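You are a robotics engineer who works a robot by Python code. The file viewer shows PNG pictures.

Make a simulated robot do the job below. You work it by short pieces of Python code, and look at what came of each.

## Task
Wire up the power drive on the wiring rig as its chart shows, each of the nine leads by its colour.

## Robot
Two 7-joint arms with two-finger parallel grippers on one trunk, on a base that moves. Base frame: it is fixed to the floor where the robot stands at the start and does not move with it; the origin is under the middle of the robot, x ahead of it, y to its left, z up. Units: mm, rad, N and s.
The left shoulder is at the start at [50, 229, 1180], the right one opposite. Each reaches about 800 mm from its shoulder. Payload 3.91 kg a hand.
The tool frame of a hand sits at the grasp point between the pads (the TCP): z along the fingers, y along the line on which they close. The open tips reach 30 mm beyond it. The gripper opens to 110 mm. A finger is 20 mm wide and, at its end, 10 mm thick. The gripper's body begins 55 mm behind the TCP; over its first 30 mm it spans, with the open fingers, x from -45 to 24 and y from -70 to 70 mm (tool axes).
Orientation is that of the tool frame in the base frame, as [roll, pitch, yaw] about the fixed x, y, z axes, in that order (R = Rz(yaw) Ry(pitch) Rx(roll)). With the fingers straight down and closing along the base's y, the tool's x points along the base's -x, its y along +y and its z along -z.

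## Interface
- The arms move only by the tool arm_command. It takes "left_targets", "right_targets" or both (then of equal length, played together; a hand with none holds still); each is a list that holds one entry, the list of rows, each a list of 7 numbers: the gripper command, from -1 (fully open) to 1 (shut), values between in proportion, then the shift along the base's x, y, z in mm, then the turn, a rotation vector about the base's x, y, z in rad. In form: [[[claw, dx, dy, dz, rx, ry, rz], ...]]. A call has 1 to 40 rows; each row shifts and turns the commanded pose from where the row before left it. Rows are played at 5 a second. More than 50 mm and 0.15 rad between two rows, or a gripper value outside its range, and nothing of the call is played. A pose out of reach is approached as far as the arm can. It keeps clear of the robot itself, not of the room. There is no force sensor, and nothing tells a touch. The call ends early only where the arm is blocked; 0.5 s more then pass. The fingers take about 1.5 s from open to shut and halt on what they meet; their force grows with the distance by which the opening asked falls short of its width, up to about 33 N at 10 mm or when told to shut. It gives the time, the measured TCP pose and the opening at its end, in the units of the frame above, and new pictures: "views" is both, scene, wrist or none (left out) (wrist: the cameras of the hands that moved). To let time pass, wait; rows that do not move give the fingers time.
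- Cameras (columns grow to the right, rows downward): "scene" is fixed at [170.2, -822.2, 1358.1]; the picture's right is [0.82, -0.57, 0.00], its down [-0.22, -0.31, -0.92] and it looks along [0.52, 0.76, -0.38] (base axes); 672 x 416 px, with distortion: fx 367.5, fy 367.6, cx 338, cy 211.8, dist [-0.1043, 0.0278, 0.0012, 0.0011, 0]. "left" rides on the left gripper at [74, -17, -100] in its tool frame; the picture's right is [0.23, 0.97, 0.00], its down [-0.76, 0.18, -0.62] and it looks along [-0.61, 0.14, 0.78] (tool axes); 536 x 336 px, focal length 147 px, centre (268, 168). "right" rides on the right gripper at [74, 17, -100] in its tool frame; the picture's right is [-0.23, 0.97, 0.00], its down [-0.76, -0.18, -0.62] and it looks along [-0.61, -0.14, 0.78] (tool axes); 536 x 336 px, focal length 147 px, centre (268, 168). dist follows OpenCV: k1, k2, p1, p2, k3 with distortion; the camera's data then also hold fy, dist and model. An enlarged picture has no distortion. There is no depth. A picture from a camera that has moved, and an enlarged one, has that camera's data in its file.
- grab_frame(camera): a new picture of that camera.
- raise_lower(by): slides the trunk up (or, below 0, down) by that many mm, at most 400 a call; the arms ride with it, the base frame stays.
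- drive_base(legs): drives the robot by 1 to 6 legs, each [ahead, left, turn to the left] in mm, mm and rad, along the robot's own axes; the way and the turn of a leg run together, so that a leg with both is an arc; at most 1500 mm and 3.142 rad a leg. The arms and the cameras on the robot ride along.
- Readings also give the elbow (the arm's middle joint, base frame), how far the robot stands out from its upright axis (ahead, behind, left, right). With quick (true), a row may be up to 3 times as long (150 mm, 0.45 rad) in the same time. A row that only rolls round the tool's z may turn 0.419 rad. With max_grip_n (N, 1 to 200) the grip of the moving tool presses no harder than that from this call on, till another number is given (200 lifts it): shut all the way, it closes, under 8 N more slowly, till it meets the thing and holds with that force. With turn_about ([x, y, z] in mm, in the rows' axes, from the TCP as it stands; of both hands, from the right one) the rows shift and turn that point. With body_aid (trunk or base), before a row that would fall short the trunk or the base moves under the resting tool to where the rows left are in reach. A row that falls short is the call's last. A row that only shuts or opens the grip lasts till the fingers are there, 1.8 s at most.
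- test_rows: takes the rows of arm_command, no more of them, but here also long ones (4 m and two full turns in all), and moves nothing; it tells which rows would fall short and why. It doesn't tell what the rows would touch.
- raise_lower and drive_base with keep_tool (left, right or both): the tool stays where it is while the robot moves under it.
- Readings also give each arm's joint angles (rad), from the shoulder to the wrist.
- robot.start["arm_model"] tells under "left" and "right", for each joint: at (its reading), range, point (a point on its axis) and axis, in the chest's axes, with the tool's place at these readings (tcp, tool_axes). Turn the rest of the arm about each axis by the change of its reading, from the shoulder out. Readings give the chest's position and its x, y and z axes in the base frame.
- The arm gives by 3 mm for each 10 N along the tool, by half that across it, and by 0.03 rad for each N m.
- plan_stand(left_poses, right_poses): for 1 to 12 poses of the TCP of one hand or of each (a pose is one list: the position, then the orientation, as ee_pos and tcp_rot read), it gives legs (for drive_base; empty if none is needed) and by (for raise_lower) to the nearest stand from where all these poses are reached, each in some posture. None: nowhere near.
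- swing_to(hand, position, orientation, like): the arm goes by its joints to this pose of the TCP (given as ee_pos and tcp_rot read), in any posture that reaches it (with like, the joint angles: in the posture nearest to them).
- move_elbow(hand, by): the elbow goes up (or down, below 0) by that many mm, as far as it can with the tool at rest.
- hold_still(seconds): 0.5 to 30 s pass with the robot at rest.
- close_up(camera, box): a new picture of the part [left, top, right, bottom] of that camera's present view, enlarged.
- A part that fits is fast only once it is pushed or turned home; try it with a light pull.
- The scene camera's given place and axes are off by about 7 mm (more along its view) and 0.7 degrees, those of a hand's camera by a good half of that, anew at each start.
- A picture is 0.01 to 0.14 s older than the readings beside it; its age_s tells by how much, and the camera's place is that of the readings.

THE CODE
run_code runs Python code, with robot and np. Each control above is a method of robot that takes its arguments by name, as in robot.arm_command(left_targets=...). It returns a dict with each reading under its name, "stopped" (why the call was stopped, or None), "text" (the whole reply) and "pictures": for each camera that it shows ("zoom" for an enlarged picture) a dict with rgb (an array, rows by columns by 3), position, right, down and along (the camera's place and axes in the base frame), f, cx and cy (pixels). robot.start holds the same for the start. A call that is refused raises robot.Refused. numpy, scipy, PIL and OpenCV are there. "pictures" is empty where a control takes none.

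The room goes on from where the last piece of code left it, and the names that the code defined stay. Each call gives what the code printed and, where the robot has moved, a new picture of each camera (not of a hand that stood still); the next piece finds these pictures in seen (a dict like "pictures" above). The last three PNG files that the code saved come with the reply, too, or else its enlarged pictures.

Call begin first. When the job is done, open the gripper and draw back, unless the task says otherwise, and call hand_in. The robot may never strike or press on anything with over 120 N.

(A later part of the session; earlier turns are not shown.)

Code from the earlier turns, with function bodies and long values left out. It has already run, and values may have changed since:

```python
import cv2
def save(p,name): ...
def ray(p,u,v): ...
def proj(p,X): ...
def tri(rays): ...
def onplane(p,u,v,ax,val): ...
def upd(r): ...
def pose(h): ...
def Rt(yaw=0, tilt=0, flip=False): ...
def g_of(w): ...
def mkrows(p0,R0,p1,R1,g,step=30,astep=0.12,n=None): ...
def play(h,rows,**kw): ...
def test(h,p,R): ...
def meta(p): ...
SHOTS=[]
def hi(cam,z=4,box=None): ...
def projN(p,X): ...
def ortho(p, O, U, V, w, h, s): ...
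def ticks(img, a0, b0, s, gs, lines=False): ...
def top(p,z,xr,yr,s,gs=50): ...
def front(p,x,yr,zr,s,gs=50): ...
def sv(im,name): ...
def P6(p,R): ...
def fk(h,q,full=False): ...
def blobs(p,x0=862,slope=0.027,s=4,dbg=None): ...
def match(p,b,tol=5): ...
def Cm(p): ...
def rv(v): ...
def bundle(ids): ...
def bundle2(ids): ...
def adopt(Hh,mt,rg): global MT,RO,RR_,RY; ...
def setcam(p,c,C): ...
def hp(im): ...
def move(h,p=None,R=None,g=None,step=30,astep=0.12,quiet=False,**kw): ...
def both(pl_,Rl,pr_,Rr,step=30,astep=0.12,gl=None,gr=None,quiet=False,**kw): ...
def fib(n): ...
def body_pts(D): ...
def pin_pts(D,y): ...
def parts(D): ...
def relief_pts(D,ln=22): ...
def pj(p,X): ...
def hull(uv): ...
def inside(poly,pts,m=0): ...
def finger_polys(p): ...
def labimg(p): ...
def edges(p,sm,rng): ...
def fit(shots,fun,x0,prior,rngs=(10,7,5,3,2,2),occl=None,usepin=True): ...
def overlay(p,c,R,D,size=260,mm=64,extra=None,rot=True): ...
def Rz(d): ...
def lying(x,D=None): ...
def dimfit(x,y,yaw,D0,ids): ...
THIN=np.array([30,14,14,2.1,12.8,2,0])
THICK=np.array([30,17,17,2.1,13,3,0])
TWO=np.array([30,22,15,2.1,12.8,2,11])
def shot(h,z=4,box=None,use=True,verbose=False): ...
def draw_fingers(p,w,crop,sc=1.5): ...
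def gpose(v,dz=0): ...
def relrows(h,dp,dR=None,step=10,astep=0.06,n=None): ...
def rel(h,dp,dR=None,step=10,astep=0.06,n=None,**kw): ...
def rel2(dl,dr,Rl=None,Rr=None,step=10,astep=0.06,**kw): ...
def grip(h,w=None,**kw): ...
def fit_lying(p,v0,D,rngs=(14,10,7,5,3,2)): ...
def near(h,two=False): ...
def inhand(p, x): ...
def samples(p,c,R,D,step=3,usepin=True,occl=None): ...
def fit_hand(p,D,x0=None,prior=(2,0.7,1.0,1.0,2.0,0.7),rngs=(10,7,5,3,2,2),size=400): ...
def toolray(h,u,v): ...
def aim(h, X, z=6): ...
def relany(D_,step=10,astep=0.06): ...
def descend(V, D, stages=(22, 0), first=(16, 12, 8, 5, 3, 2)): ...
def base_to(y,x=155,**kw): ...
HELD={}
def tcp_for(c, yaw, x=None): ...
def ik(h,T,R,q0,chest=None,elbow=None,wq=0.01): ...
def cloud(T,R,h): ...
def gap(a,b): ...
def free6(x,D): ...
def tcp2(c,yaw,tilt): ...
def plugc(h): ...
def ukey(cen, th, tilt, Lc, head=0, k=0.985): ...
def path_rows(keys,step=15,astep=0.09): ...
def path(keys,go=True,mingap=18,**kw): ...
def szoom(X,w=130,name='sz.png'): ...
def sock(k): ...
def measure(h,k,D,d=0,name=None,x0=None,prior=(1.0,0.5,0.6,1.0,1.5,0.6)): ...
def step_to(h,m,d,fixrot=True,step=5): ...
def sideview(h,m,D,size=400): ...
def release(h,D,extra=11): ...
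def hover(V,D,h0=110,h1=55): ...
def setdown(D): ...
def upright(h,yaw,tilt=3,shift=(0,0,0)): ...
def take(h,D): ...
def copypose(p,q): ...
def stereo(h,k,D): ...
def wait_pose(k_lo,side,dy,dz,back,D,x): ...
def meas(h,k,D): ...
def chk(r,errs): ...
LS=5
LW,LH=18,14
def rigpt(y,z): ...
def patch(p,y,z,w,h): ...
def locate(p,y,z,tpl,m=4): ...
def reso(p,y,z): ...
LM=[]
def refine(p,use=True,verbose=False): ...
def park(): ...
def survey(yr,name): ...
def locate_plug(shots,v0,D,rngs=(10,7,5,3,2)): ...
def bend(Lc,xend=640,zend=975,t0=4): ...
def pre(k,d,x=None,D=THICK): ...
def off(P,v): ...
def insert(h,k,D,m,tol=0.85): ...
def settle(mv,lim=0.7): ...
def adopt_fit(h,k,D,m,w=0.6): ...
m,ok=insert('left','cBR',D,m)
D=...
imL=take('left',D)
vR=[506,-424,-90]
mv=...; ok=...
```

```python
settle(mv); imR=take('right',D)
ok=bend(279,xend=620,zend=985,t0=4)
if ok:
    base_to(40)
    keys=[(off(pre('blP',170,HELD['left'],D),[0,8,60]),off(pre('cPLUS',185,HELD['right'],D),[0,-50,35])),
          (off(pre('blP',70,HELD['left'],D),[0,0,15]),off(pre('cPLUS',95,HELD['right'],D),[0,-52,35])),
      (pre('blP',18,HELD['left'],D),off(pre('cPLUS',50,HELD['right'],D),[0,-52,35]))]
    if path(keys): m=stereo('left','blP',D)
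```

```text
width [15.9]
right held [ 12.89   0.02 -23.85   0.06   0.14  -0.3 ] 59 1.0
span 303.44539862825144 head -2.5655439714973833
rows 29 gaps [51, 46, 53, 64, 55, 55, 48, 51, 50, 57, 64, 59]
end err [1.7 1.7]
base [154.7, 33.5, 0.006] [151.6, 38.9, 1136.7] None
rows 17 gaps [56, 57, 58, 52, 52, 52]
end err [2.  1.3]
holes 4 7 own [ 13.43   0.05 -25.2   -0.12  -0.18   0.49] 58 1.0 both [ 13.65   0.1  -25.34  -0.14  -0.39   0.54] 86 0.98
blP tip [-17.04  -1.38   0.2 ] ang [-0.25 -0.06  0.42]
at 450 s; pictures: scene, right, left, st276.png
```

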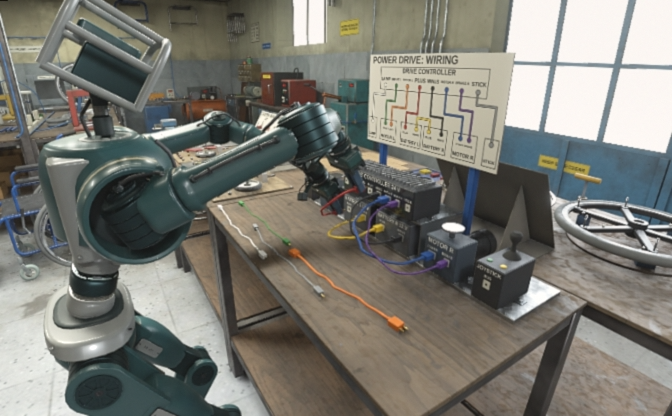

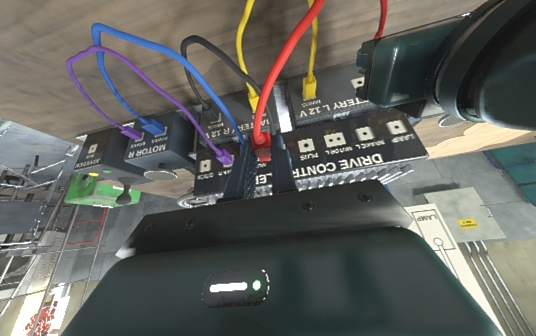

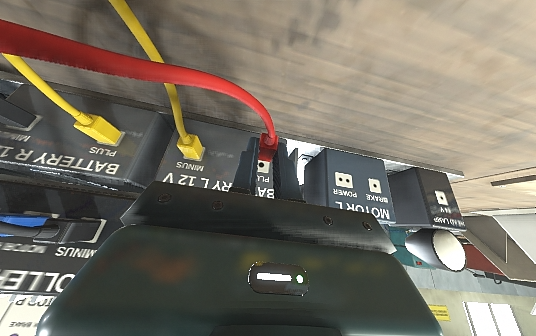

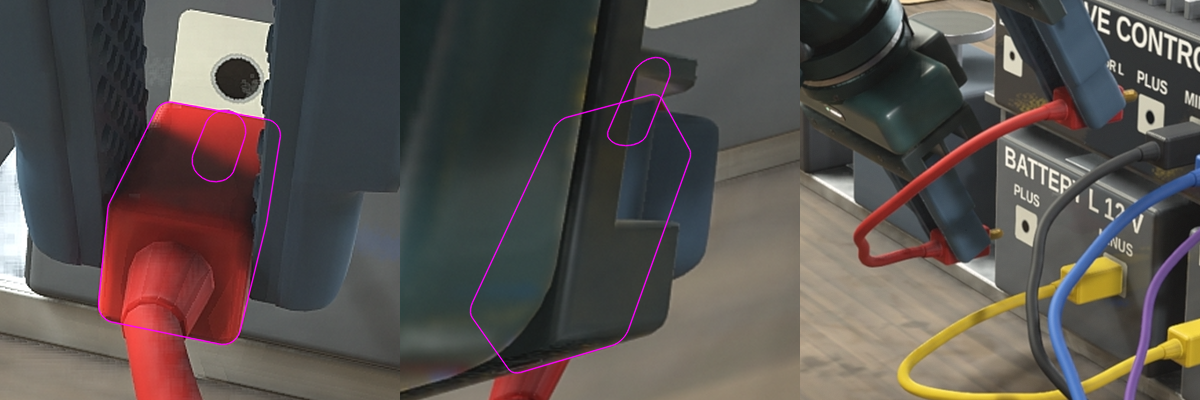

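```python
m=adopt_fit('left','blP',D,m,0.0)
m,ok=insert('left','blP',D,m)
if ok:
    release('left',D); rel('left',[-10,45,10],step=15); move('left',[735,240,1060],Rt(-15,30),step=20)
    move('right',*off(pre('cPLUS',45,HELD['right'],D),[0,0,25]),step=12,quiet=True)
    move('right',*pre('cPLUS',18,HELD['right'],D),step=10)
    m=stereo('right','cPLUS',D)
```

```text
blP holes 4 sd 0.09 own fit [ 0.63 -0.34 -0.32] 0.93  | tip [-4.33  0.9   0.45] ang [ 0.18 -0.1  -0.12]
  blP holes 4 sd 0.08 own fit [ 0.67 -0.37 -0.35] 0.93  | tip [-2.57  0.67  1.08] ang [ 0.17 -0.11 -0.08]
  blP holes 4 sd 0.09 own fit [ 0.59 -0.33 -0.32] 0.91  | tip [-2.55  0.78  0.08] ang [ 0.17 -0.1  -0.07]
  blP holes 4 sd 0.07 own fit [ 0.53 -0.29 -0.19] 0.95  | tip [ 4.2  -0.17  0.09] ang [ 0.08  0.08 -0.26]
  blP holes 4 sd 0.06 own fit [-0.19  0.17  0.45] 1.0  | tip [12.96 -0.3   0.05] ang [0.03 0.77 0.03]
  blP holes 4 sd 0.06 own fit [-0.17  0.15  0.39] 1.0  | tip [12.97 -0.31  0.03] ang [ 0.08  0.94 -0.04]
  blP holes 4 sd 0.06 own fit [-0.1   0.12  0.42] 1.0  | tip [12.88 -0.33  0.13] ang [-0.16 -0.05 -0.16]
seated at 12.97, after pull 12.88 HOLDS
width [27.8]
left at [ 734.8  239.5 1059.8] err [-0.2 -0.5 -0.2] rot [-0.02 -0.55 -0.03] w 27.8 elbow [421.4, 466.0, 1237.1]
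right at [ 794.     3.4 1031.7] err [ 1.62 -0.98 -0.1 ] rot [ 0.08  0.09 -0.1 ] w 15.8 elbow [497.5, -220.6, 1228.2]
holes 6 9 own [ 12.49   0.13 -23.53  -0.07   0.42   0.12] 59 1.0 both [ 12.64   0.07 -23.69   0.06  -0.18   0.1 ] 100 0.94
cPLUS tip [-16.89  -1.91  -0.07] ang [0.1  0.05 0.07]
at 481 s; pictures: scene, right, left, ins290.png, st294.png
```

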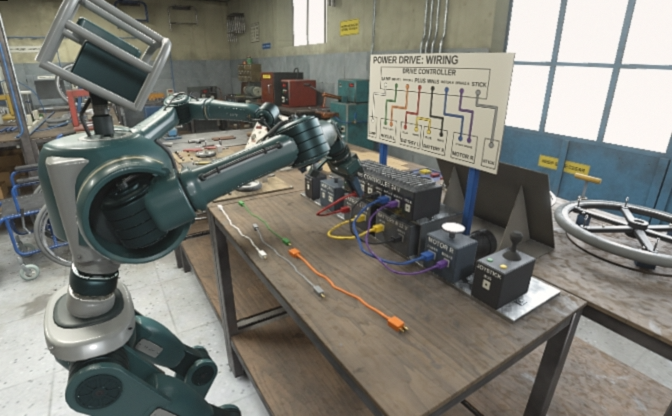

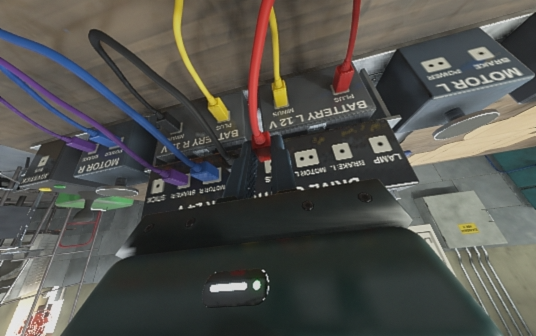

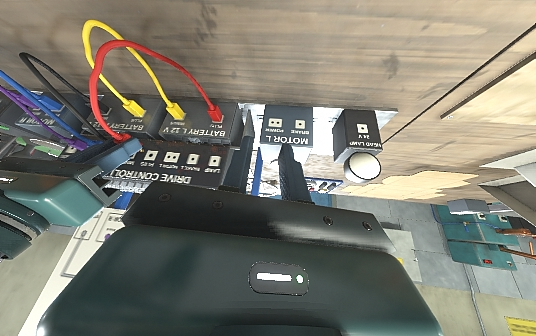

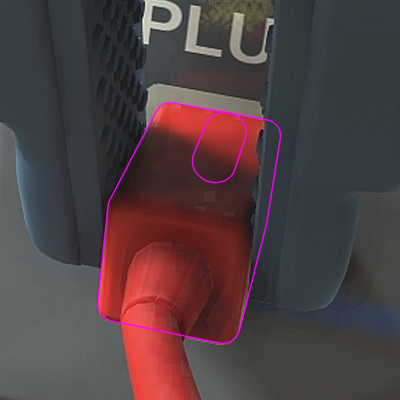

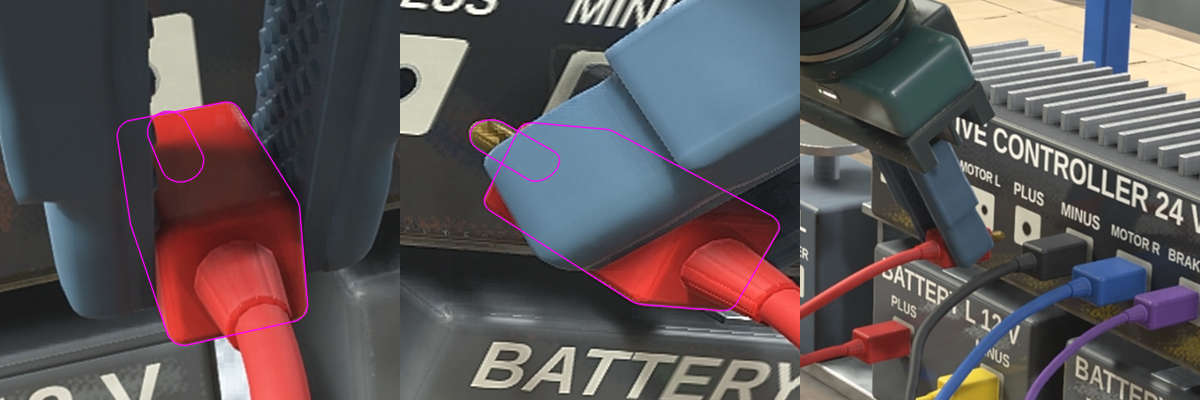

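```python
m=adopt_fit('right','cPLUS',D,m,0.8)
m,ok=insert('right','cPLUS',D,m)
if ok:
    release('right',D,9); move('right',[700,-80,1110],Rt(10,25),step=20)
    q=shot('left',4,[0,28,536,196],verbose=True); sv(q['rgb'][::-1,::-1][:,500:2144].copy(),'ag1.png')
    srcs=[q,SHOTS[14],SHOTS[12],SHOTS[10]]+[p for p in SHOTS[274:290] if p['cam']=='left' and len(p.get('obs',{}))>=4][:3]
    have={(a,b) for a,b,_ in LM}; n0=len(LM)
    for z,ys in [(19,np.arange(230,321,10)),(40,np.arange(222,319,16)),(40,np.arange(110,159,16)),(19,[410,430])]:
        for y in ys:
            if (y,z) in have: continue
            for p in srcs[:3]:
                A=patch(p,y,z,LW+4,LH+4)
                if (A==0).any(): continue
                A=cv2.GaussianBlur(A,(0,0),1.2)[2*LS:-2*LS,2*LS:-2*LS]
                if A.std()<20: continue
                ms=[locate(o,y,z,A,2) for o in srcs if o is not p]; ms=np.array([t for t in ms if t is not None and t[0]>0.88])
                if len(ms)>=2 and np.abs(np.median(ms[:,1:],0)).max()<0.3: LM.append((y,z,A.copy())); break
    print([(int(a),b) for a,b,_ in LM[n0:]])
    park(); base_to(-175)
    D=TWO; V={'left':[599,22,90],'right':[627,-373,-88]}
    ok=hover(V,D)
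    if ok: V,ok,mv=descend(V,D)
```

```text
cPLUS holes 6 sd 0.04 own fit [-0.34  0.21  0.6 ] 1.0  | tip [-4.37 -1.06  0.06] ang [-0.24 -0.14  0.07]
  cPLUS holes 6 sd 0.04 own fit [-0.08  0.09  0.58] 0.98  | tip [-2.8  -0.3   0.66] ang [-0.24 -0.18  0.05]
  cPLUS holes 6 sd 0.04 own fit [-0.05 -0.04  0.08] 0.98  | tip [ 4.32 -0.19  0.18] ang [-0.28  0.12  0.03]
  cPLUS holes 6 sd 0.03 own fit [-0.24  0.13  0.52] 0.98  | tip [12.86 -0.17  0.14] ang [-0.42  0.53 -0.09]
  cPLUS holes 5 sd 0.03 own fit [-0.27  0.15  0.59] 1.0  | tip [12.85 -0.17  0.12] ang [-0.47  0.74 -0.08]
  cPLUS holes 5 sd 0.03 own fit [-0.28  0.17  0.62] 1.0  | tip [12.78 -0.19  0.24] ang [-0.24 -0.33 -0.03]
seated at 12.85, after pull 12.78 HOLDS
width [25.8]
right at [ 700.6  -79.7 1109.4] err [ 0.6  0.3 -0.6] rot [ 0.15 -0.07 -0.51] w 25.8 elbow [443.1, -336.0, 1269.7]
left holes 9 labels 43 med res 0.38 sd [0.09 0.07 0.1 ]
[(240, 19), (250, 19), (238, 40), (254, 40), (270, 40), (286, 40), (302, 40), (110, 40), (126, 40), (142, 40)]
rows 9 gaps [212, 212, 245, 284]
end err [0.9 1.3]
base [154.7, -176.0, 0.006] [152.7, -173.8, 1137.2] None
rows 17 gaps [143, 70, 70, 70]
end err [3.1 3.4]
left [597.26  23.04  94.11] 142 0.94 to go [ -0.14   3.62 -32.07] [-0.1  -0.13  4.25]
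right [ 626.3  -374.99  -85.84] 151 1.0 to go [ -3.77  -0.31 -31.5 ] [0.07 0.16 2.35]
left [599.31  24.43  94.22] 147 0.99 to go [  1.11  -0.76 -23.88] [0.25 0.33 0.13]
right [ 626.76 -374.58  -85.88] 154 0.98 to go [  1.56   1.47 -22.79] [-0.18 -0.28 -0.06]
left [597.97  22.68  94.36] 149 0.89 to go [-0.24 -1.13  0.81] [-0.01 -0.15  0.28]
right [ 626.61 -375.32  -85.95] 152 0.99 to go [ 0.18 -0.64 -0.18] [ 0.03  0.07 -0.08]
at 505 s; pictures: scene, right, left, ins306.png, ag1.png, desc313.png
```

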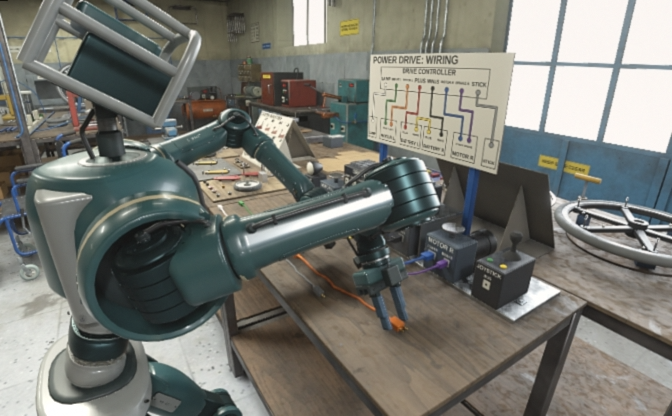

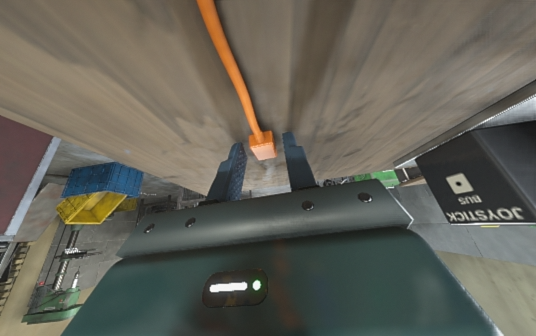

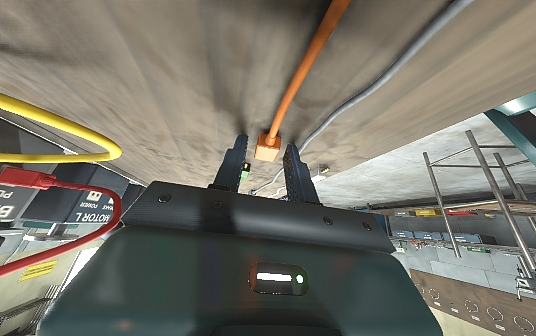

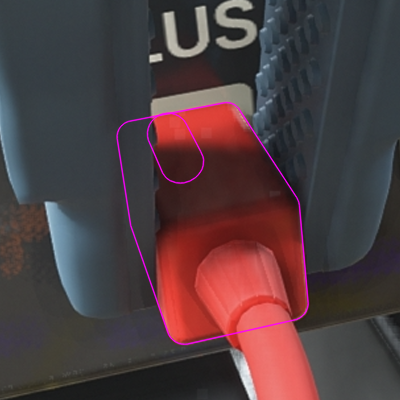

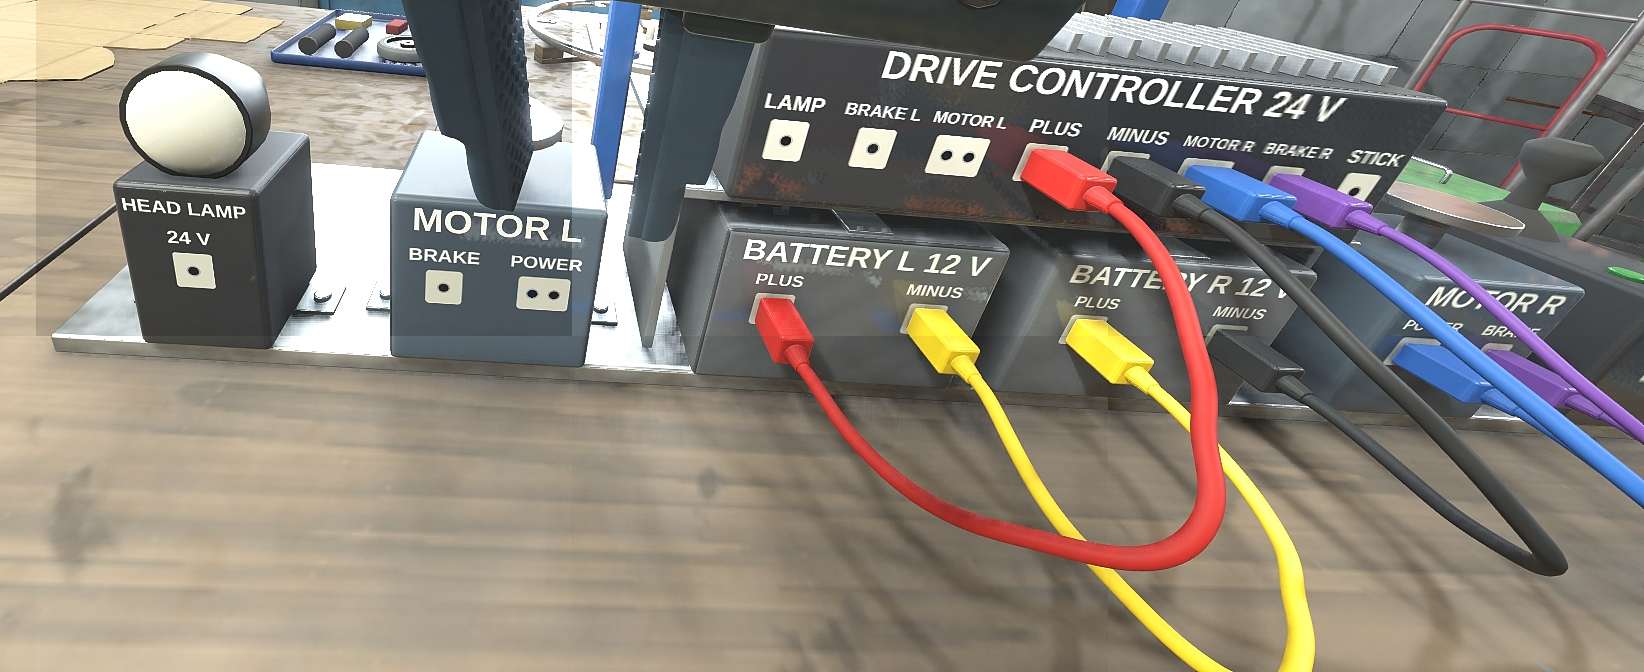

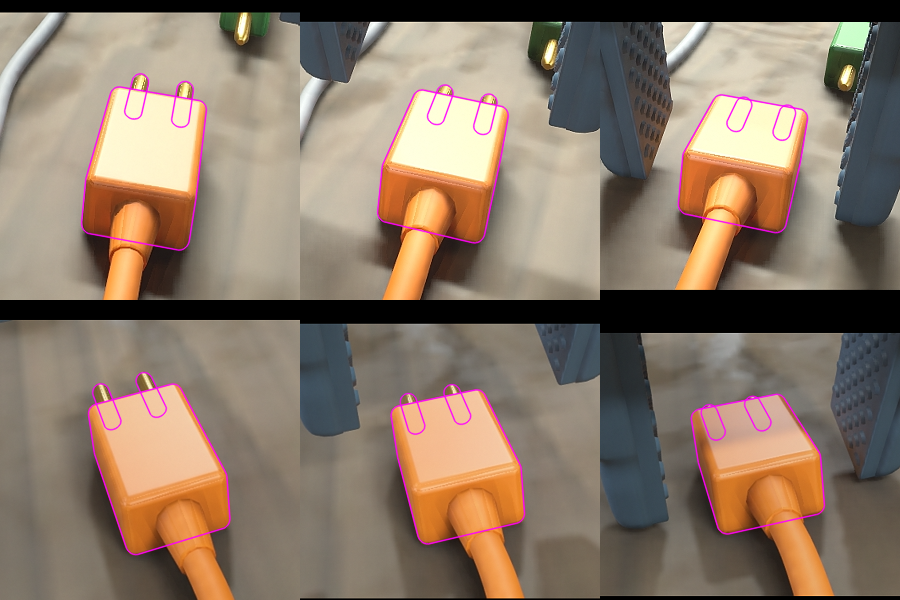

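```python
settle(mv); ims=[take('left',D),take('right',D)]; sv(np.hstack(ims),'ah1.png')
rel2([-5,0,20],[-22,0,20],step=10)
ok=bend(368,xend=620,zend=985,t0=24)
if ok:
    base_to(140)
    keys=[(off(pre('mlP',160,HELD['left'],D),[0,10,70]),off(pre('cML',175,HELD['right'],D),[0,-10,35])),
          (off(pre('mlP',70,HELD['left'],D),[0,3,25]),off(pre('cML',90,HELD['right'],D),[0,-3,30])),
      (pre('mlP',18,HELD['left'],D),off(pre('cML',40,HELD['right'],D),[0,0,20]))]
    if path(keys): m=stereo('left','mlP',D)
```

```text
width [21.0]
left held [ 13.91   0.04 -24.72  -0.02  -0.16  -0.04] 70 1.0
width [20.7]
right held [ 12.91   0.09 -24.72   0.14   0.5    0.02] 74 0.99
span 397.022194072955 head 1.5851090093387494
rows 26 gaps [78, 85, 84, 84, 75, 78, 80, 93, 103, 118, 124, 115]
end err [1.6 2.2]
base [152.5, 138.8, 0.001] [151.3, 139.9, 1136.0] None
rows 16 gaps [104, 96, 92, 85, 82, 78]
end err [1.7 2.1]
holes 5 6 own [ 13.63   0.03 -24.63   0.05  -0.07   0.36] 72 1.0 both [ 13.84   0.07 -24.76   0.08  -0.3    0.4 ] 110 1.0
mlP tip [-18.65  -1.22   2.11] ang [0.13 0.07 0.28]
at 522 s; pictures: scene, right, left, ah1.png, st319.png
```

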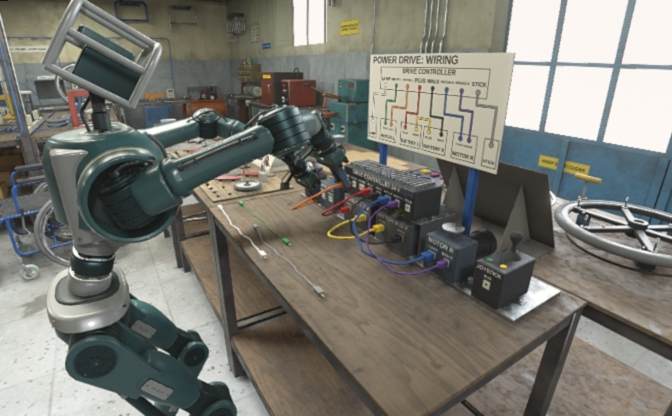

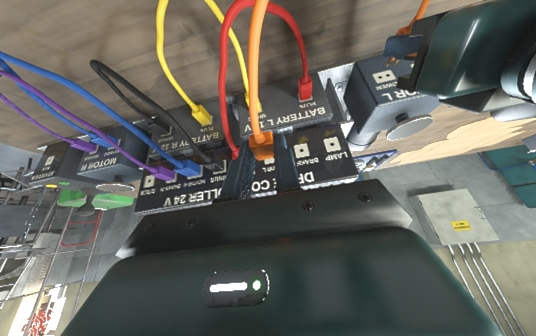

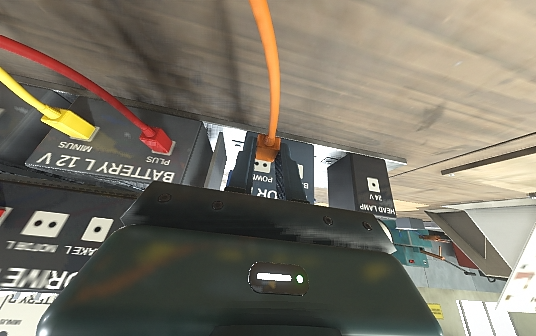

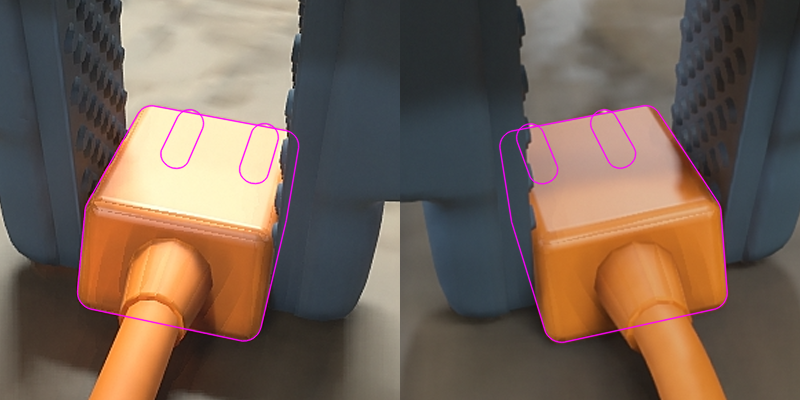

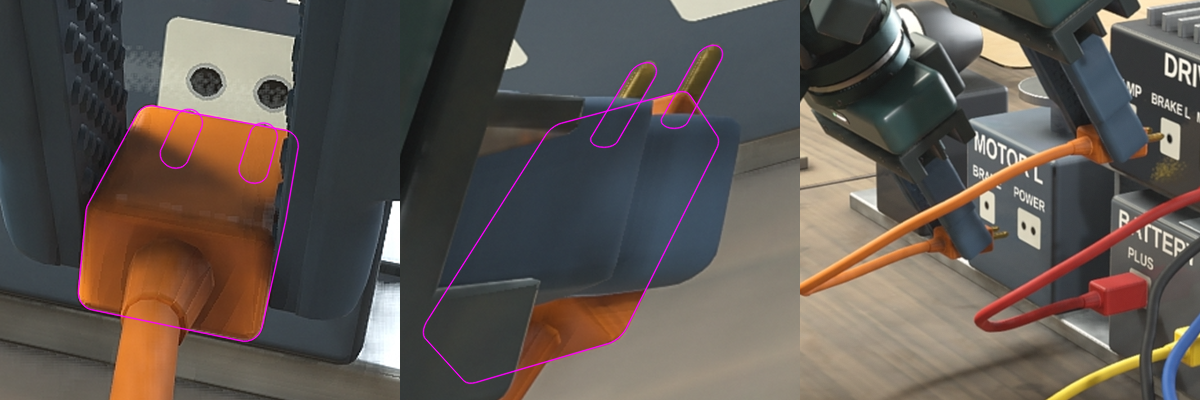

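```python
m=adopt_fit('left','mlP',D,m,0.6)
m,ok=insert('left','mlP',D,m)
if ok:
    release('left',D); move('left',[735,285,1060],Rt(-15,30),step=20)
    move('right',*pre('cML',18,HELD['right'],D),step=10)
    m=stereo('right','cML',D)
```

```text
mlP holes 2 sd 0.13 own fit [-0.14  0.12  0.25] 1.0  | tip [-2.71  0.47 -0.62] ang [0.12 0.17 0.27]
  mlP holes 3 sd 0.10 own fit [-0.13  0.19 -0.36] 1.0  | tip [ 3.98 -0.6  -0.02] ang [0.11 0.23 0.23]
  mlP holes 2 sd 0.08 own fit [-0.14  0.18 -0.35] 1.0  | tip [12.66 -0.38 -0.17] ang [0.14 0.61 0.24]
  mlP holes 2 sd 0.08 own fit [-0.12  0.17 -0.39] 1.0  | tip [12.76 -0.74 -0.16] ang [0.25 1.08 0.25]
  mlP holes 2 sd 0.08 own fit [-0.17  0.21 -0.34] 1.0  | tip [12.62 -0.38 -0.07] ang [-0.04 -0.32  0.07]
seated at 12.76, after pull 12.62 HOLDS
width [33.0]
left at [ 732.8  285.2 1059.1] err [-2.2  0.2 -0.9] rot [-0.09  0.53 -0.06] w 33.0 elbow [441.4, 530.8, 1241.7]
right at [ 792.    47.3 1031.7] err [-1.79  1.02 -0.98] rot [0.23 0.09 0.28] w 20.7 elbow [488.9, -163.2, 1230.0]
holes 4 6 own [ 12.69   0.13 -24.58   0.05   0.46   0.07] 75 0.99 both [ 12.88   0.06 -24.73   0.32   0.06  -0.03] 119 0.99
cML tip [-19.3    1.21  -1.25] ang [0.46 0.22 0.22]
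at 534 s; pictures: scene, right, left, ins329.png, st333.png
```

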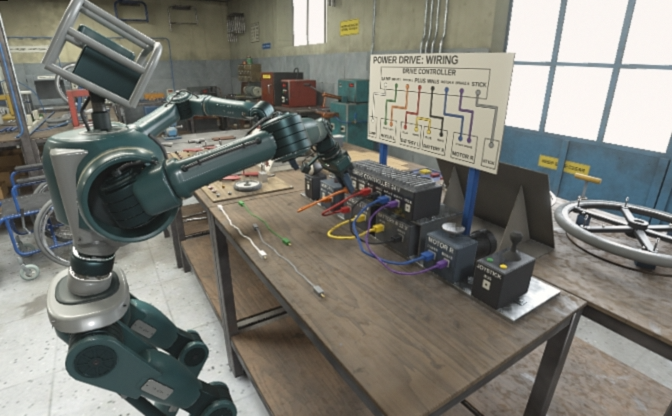

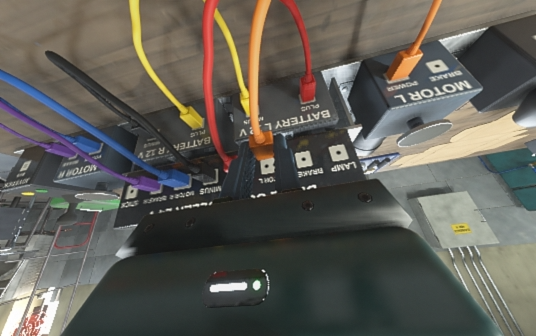

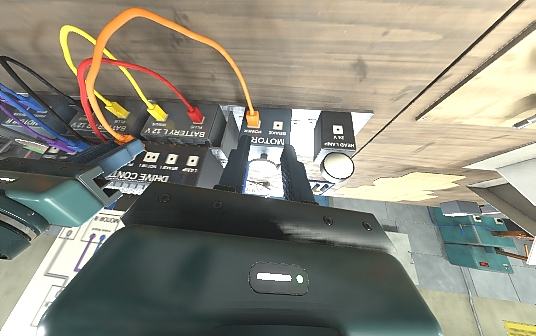

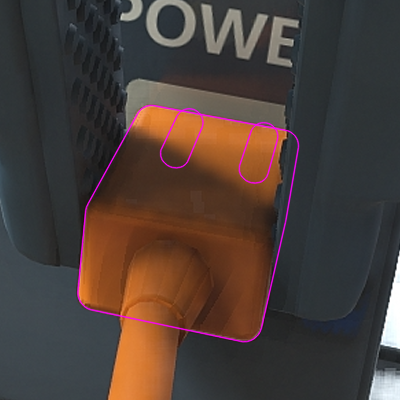

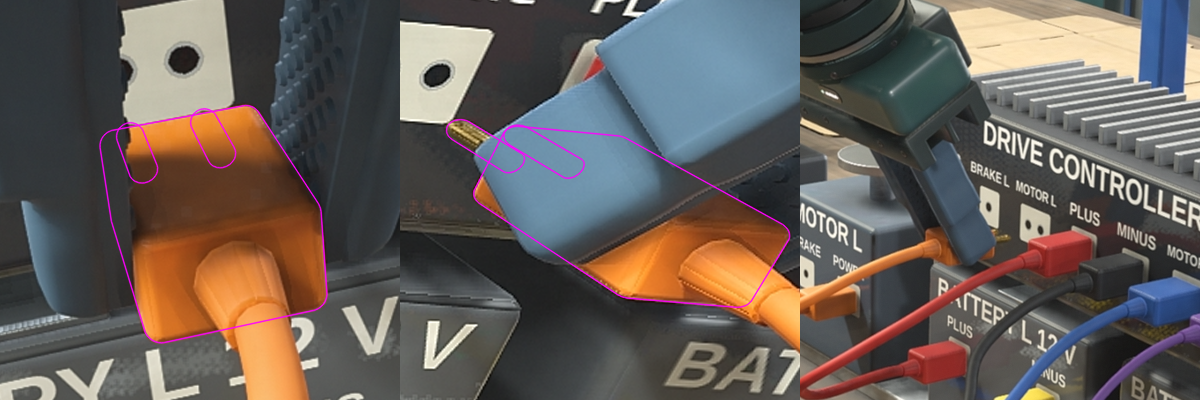

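```python
m=adopt_fit('right','cML',D,m,0.8)
m,ok=insert('right','cML',D,m)
if ok:
    release('right',D,8); move('right',[700,-20,1110],Rt(10,25),step=20)
    q=shot('left',4,[0,0,402,196],verbose=True); sv(q['rgb'][::-1,::-1].copy(),'ai1.png')
    park(); base_to(305); a,b=survey((-250,560),'ai2.png')
```

```text
cML holes 4 sd 0.04 own fit [-0.18 -0.   -0.15] 1.0  | tip [-3.4   0.2   1.62] ang [-0.31  0.16 -0.21]
  cML holes 4 sd 0.04 own fit [-0.18 -0.   -0.16] 0.99  | tip [-2.42 -0.59  0.85] ang [-0.31  0.13 -0.3 ]
  cML holes 4 sd 0.04 own fit [-0.19  0.   -0.14] 0.99  | tip [-2.54 -0.5   0.63] ang [-0.33  0.12 -0.28]
  cML holes 4 sd 0.04 own fit [-0.2   0.05 -0.5 ] 1.0  | tip [ 4.25 -0.4   0.06] ang [-0.32  0.41 -0.3 ]
  cML holes 4 sd 0.04 own fit [-0.2   0.06 -0.34] 1.0  | tip [12.73 -0.09  0.02] ang [-0.31  0.89 -0.21]
  cML holes 4 sd 0.05 own fit [-0.2   0.06 -0.34] 1.0  | tip [12.73 -0.08  0.01] ang [-0.36  1.   -0.22]
  cML holes 3 sd 0.04 own fit [-0.19  0.06 -0.34] 1.0  | tip [12.73 -0.1   0.11] ang [-0.2  -0.15 -0.14]
seated at 12.73, after pull 12.73 HOLDS
width [29.9]
right at [ 701.   -17.9 1111.2] err [1.  2.1 1.2] rot [-0.02 -0.04  0.05] w 29.9 elbow [430.7, -263.1, 1261.5]
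left holes 5 labels 46 med res 0.34 sd [0.1  0.06 0.12]
rows 9 gaps [195, 195, 236, 284]
end err [1.7 1. ]
base [152.5, 302.8, 0.009] [151.1, 305.9, 1137.0] None
at 550 s; pictures: scene, right, left, ins347.png, ai1.png, ai2.png
```

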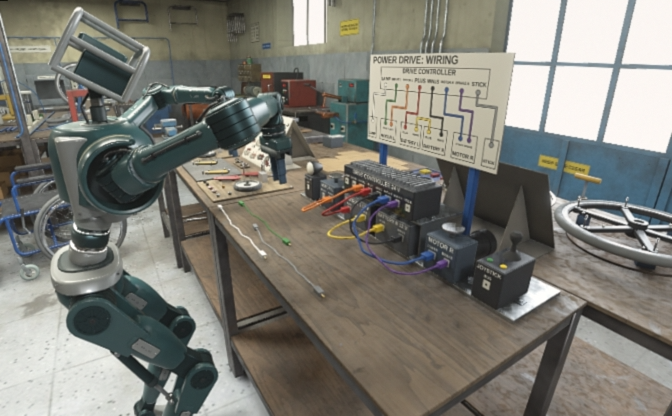

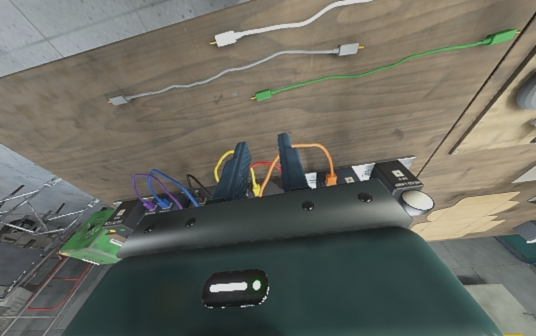

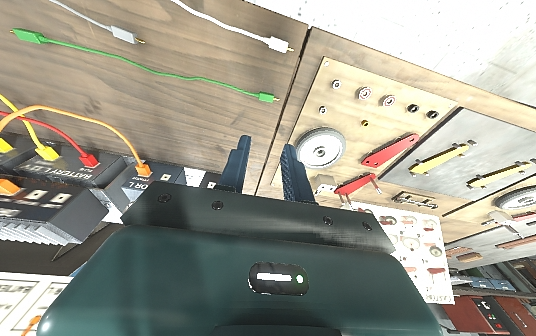

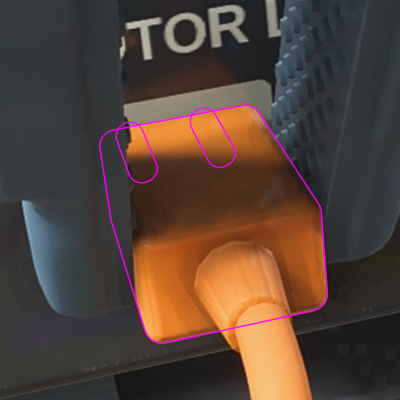

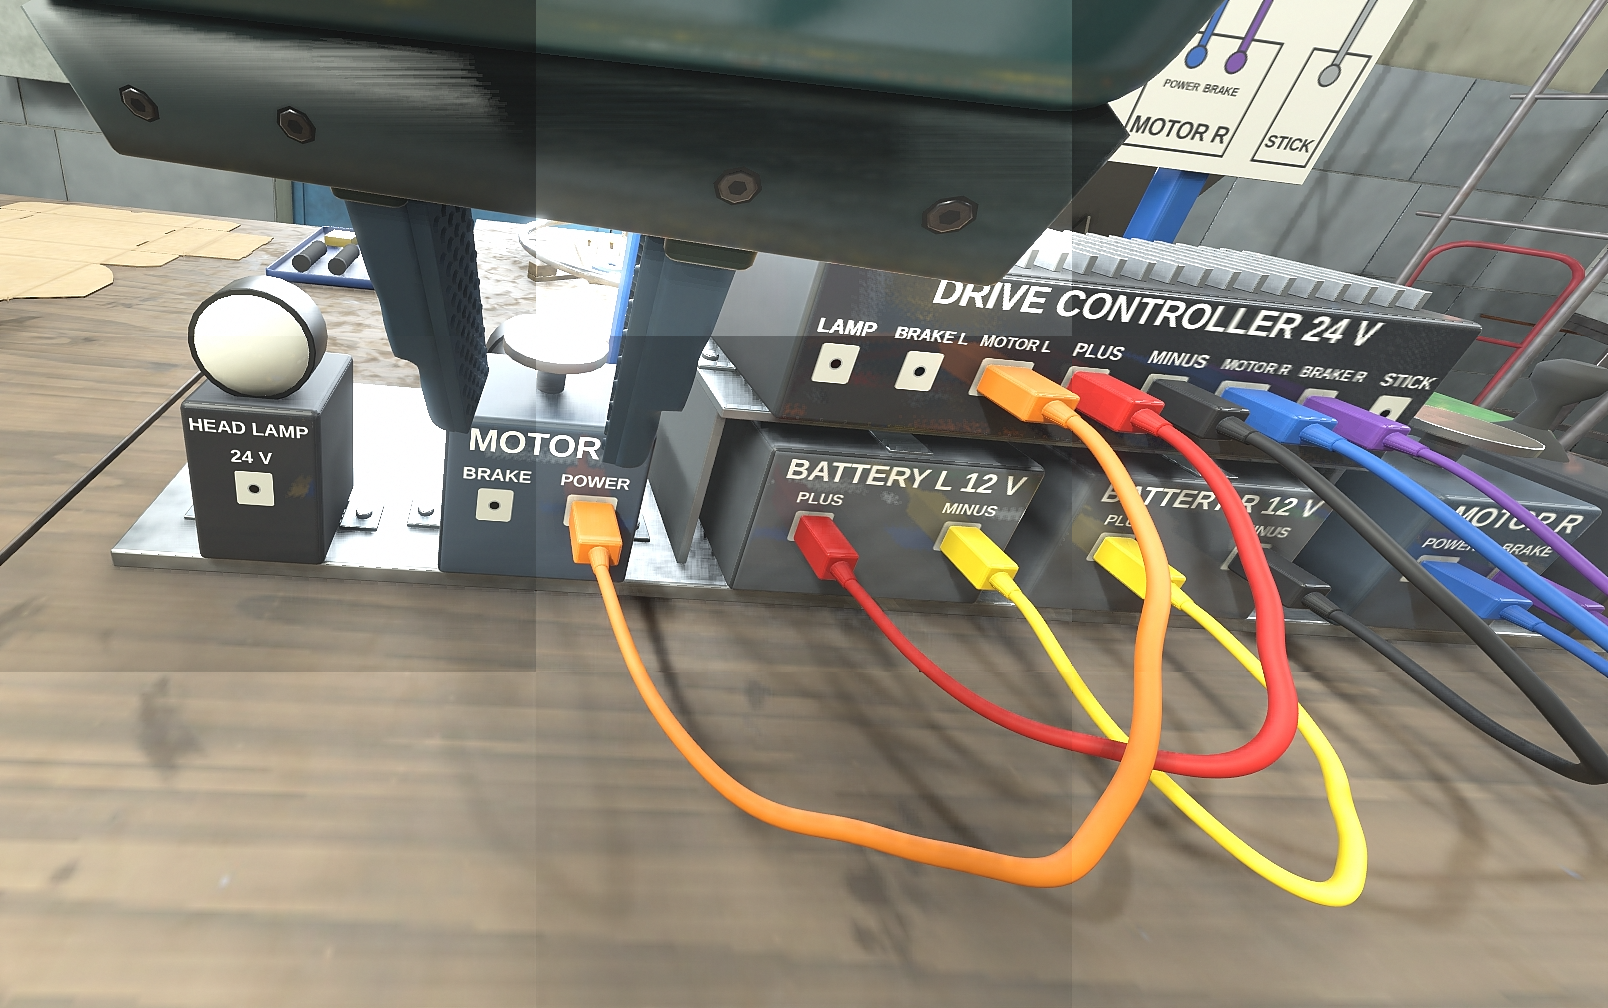

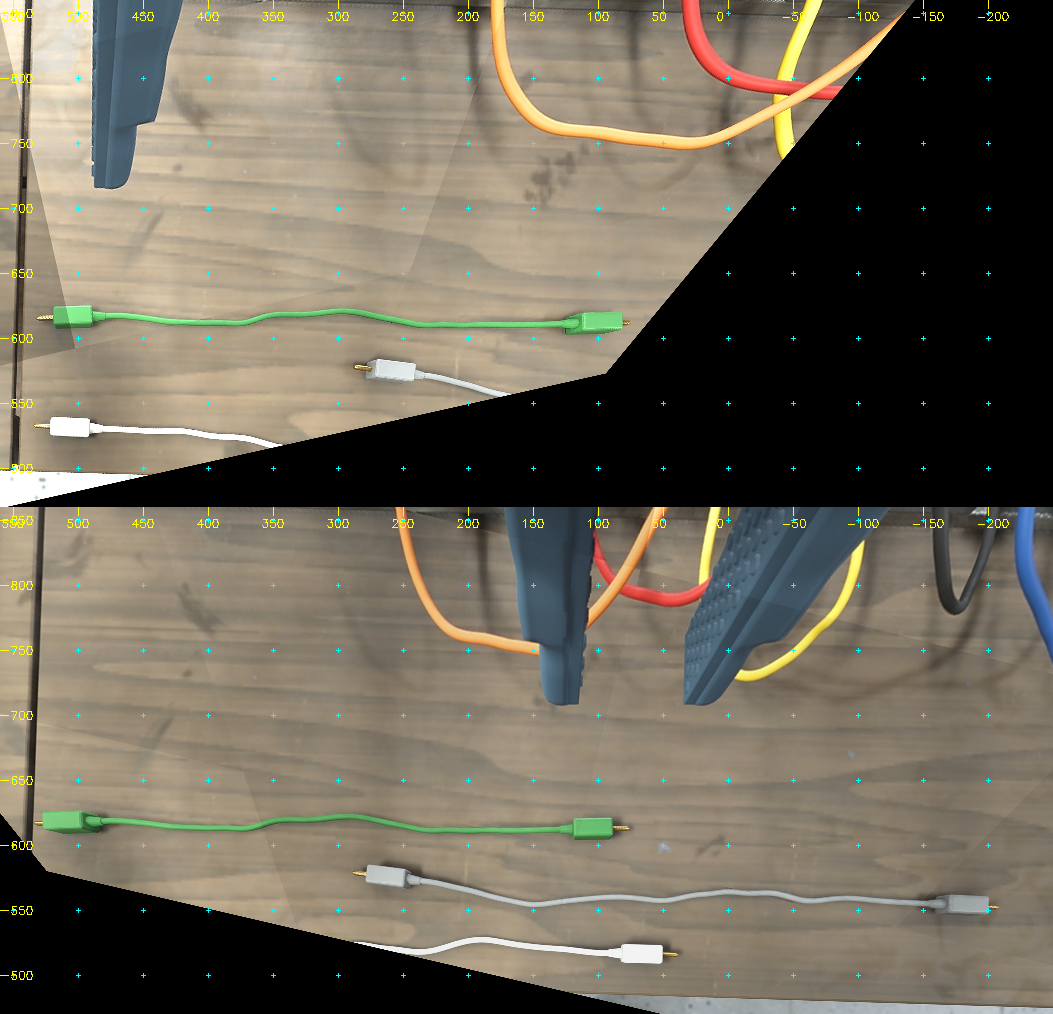

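```python
D=THIN
V={'left':locate_plug([a],[617,503,91],D),'right':locate_plug([b],[612,104,-90],D)}
ok=hover(V,D)
if ok: V,ok,mv=descend(V,D)
if ok:
    settle(mv); ims=[take('left',D),take('right',D)]; sv(np.hstack(ims),'aj1.png')
    rel2([-5,0,20],[-10,0,20],step=10)
    ok=bend(369,xend=620,zend=985,t0=24)
if ok:
    base_to(185)
    keys=[(off(pre('mlB',165,HELD['left'],D),[0,10,70]),off(pre('cBL',175,HELD['right'],D),[0,-10,35])),
          (off(pre('mlB',70,HELD['left'],D),[0,5,25]),off(pre('cBL',90,HELD['right'],D),[0,-3,30])),
      (pre('mlB',18,HELD['left'],D),off(pre('cBL',40,HELD['right'],D),[0,0,20]))]
    if path(keys): m=stereo('left','mlB',D)
```

```text
[615.94 503.68  91.74] 47 0.98
[612.23 104.44 -89.01] 48 0.98
rows 17 gaps [145, 74, 74, 74]
end err [1.1 1.8]
left [616.52 503.38  91.72] 124 1.0 to go [  0.5   -1.83 -32.72] [-0.12 -0.27 -0.02]
right [610.89 103.76 -89.2 ] 125 0.98 to go [ -0.17  -2.2  -33.25] [-0.19  0.04 -0.11]
left [616.4  502.81  91.59] 118 0.98 to go [  0.07   1.64 -23.02] [ 0.18  0.01 -0.18]
right [611.29 103.8  -89.1 ] 128 0.99 to go [  0.6    1.98 -22.72] [-0.21  0.13 -0.03]
left [617.25 503.07  91.82] 118 0.99 to go [ 0.06 -0.98  0.38] [-0.39  0.36  0.01]
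right [611.66 104.03 -89.05] 120 0.99 to go [-1.27 -0.37  0.7 ] [ 0.27 -0.26 -0.03]
width [12.7]
left held [ 12.03   0.04 -25.37   0.22   0.14  -0.1 ] 48 1.0
width [12.7]
right held [ 12.79   0.01 -24.71  -0.56   0.1   -0.03] 44 0.98
span 398.586418360919 head -1.2433331662876004
rows 26 gaps [80, 87, 86, 85, 76, 79, 81, 94, 104, 119, 124, 115]
end err [2.3 1. ]
base [154.8, 188.4, -0.005] [152.4, 186.7, 1136.5] None
rows 17 gaps [108, 104, 100, 95, 90, 86]
end err [1.  0.6]
holes 3 4 own [ 11.72  -0.01 -25.18   0.17   0.76   0.23] 47 1.0 both [ 12.51   0.1  -25.99   0.24  -1.53   0.07] 78 0.94
mlB tip [-17.75  -0.19   0.52] ang [ 0.14 -1.2  -0.07]
at 571 s; pictures: scene, right, left, desc356.png, aj1.png, st362.png
```

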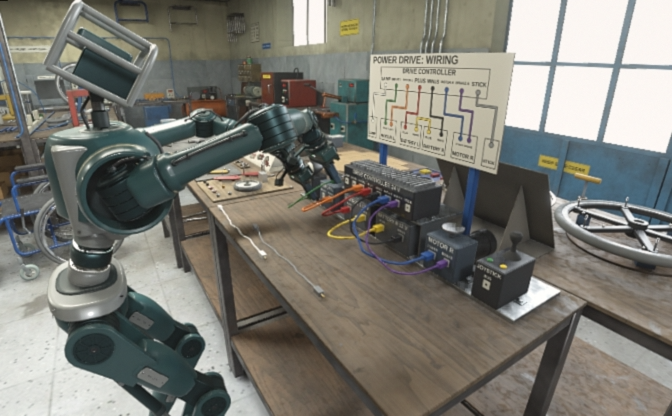

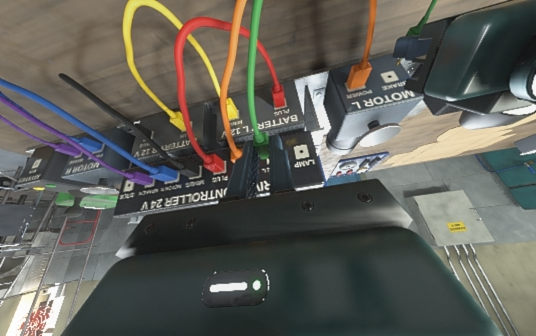

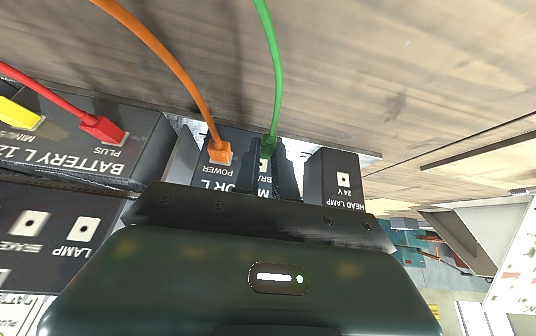

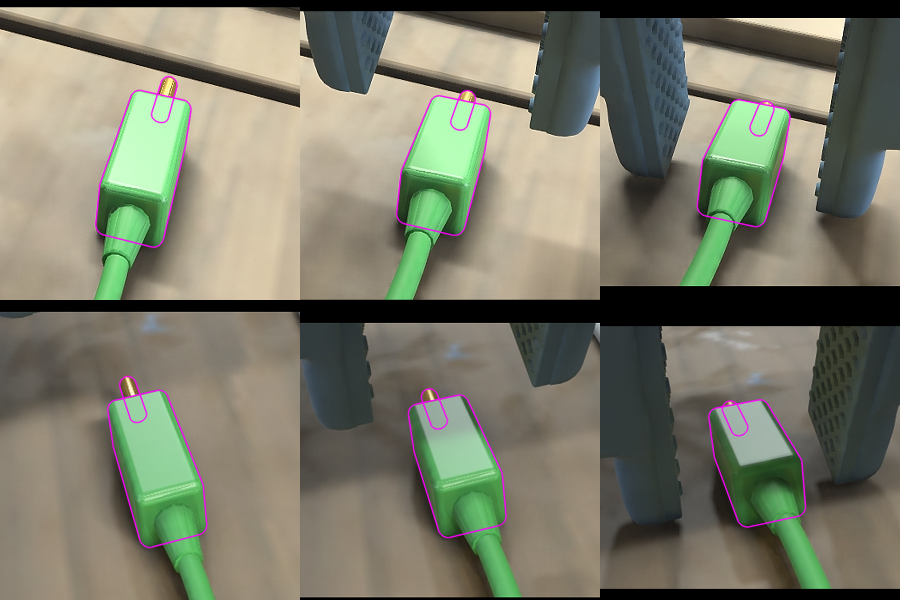

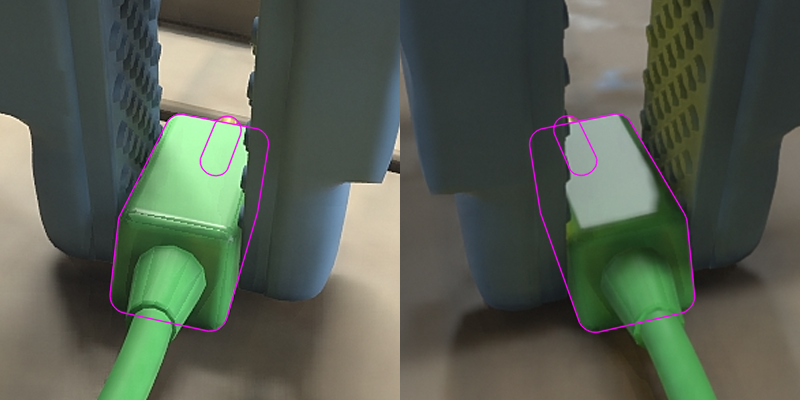

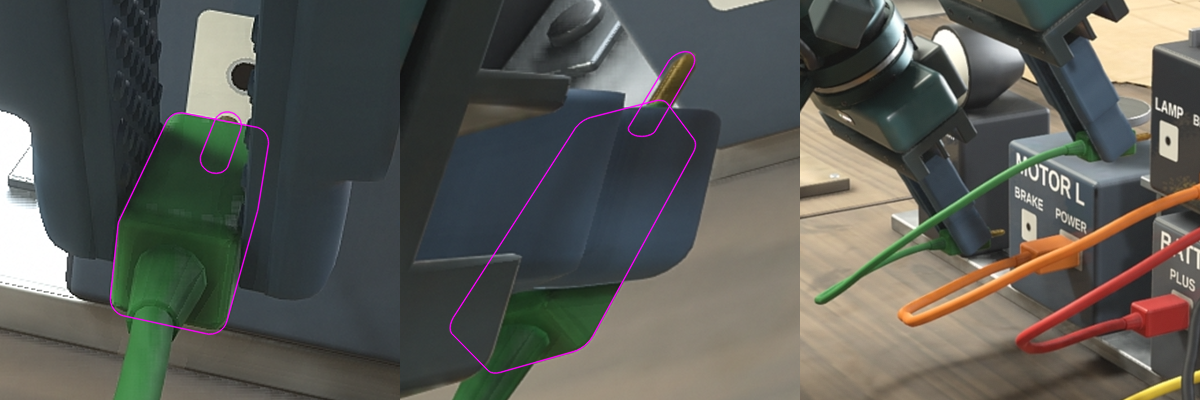

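```python
m=adopt_fit('left','mlB',D,m,0.3)
m,ok=insert('left','mlB',D,m)
if ok:
    release('left',D); move('left',[735,325,1060],Rt(-15,30),step=20)
    move('right',*pre('cBL',18,HELD['right'],D),step=10)
    m=stereo('right','cBL',D)
```

```text
mlB holes 2 sd 0.07 own fit [-0.04  0.12  0.75] 1.0  | tip [-2.7   0.23 -0.18] ang [0.13 0.64 0.21]
  mlB holes 2 sd 0.06 own fit [-0.02  0.13  0.71] 1.0  | tip [ 5.08 -0.63  0.35] ang [-0.02  0.86 -0.01]
  mlB holes 2 sd 0.05 own fit [-0.15  0.06 -0.03] 1.0  | tip [12.47 -0.66  0.18] ang [0.15 1.32 0.13]
  mlB holes 2 sd 0.05 own fit [-0.12  0.04 -0.07] 1.0  | tip [12.49 -0.66  0.17] ang [0.18 1.34 0.17]
  mlB holes 2 sd 0.06 own fit [-0.14  0.05 -0.02] 1.0  | tip [12.48 -0.64  0.27] ang [0.12 0.26 0.26]
seated at 12.49, after pull 12.48 HOLDS
width [25.2]
left at [ 736.   325.3 1061.5] err [1.  0.3 1.5] rot [ 0.12  0.12 -0.34] w 25.2 elbow [446.8, 577.3, 1239.5]
right at [ 795.1   89.5 1030.5] err [-0.03  1.15 -2.16] rot [-0.08  0.04  0.16] w 12.6 elbow [488.6, -118.5, 1228.2]
holes 2 3 own [ 12.62   0.06 -24.6   -0.43   0.19   0.17] 43 0.95 both [ 12.64   0.04 -24.64  -0.37   0.     0.14] 70 0.96
cBL tip [-17.25   0.4   -0.53] ang [-0.47  0.05  0.33]
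at 584 s; pictures: scene, right, left, ins372.png, st376.png
```

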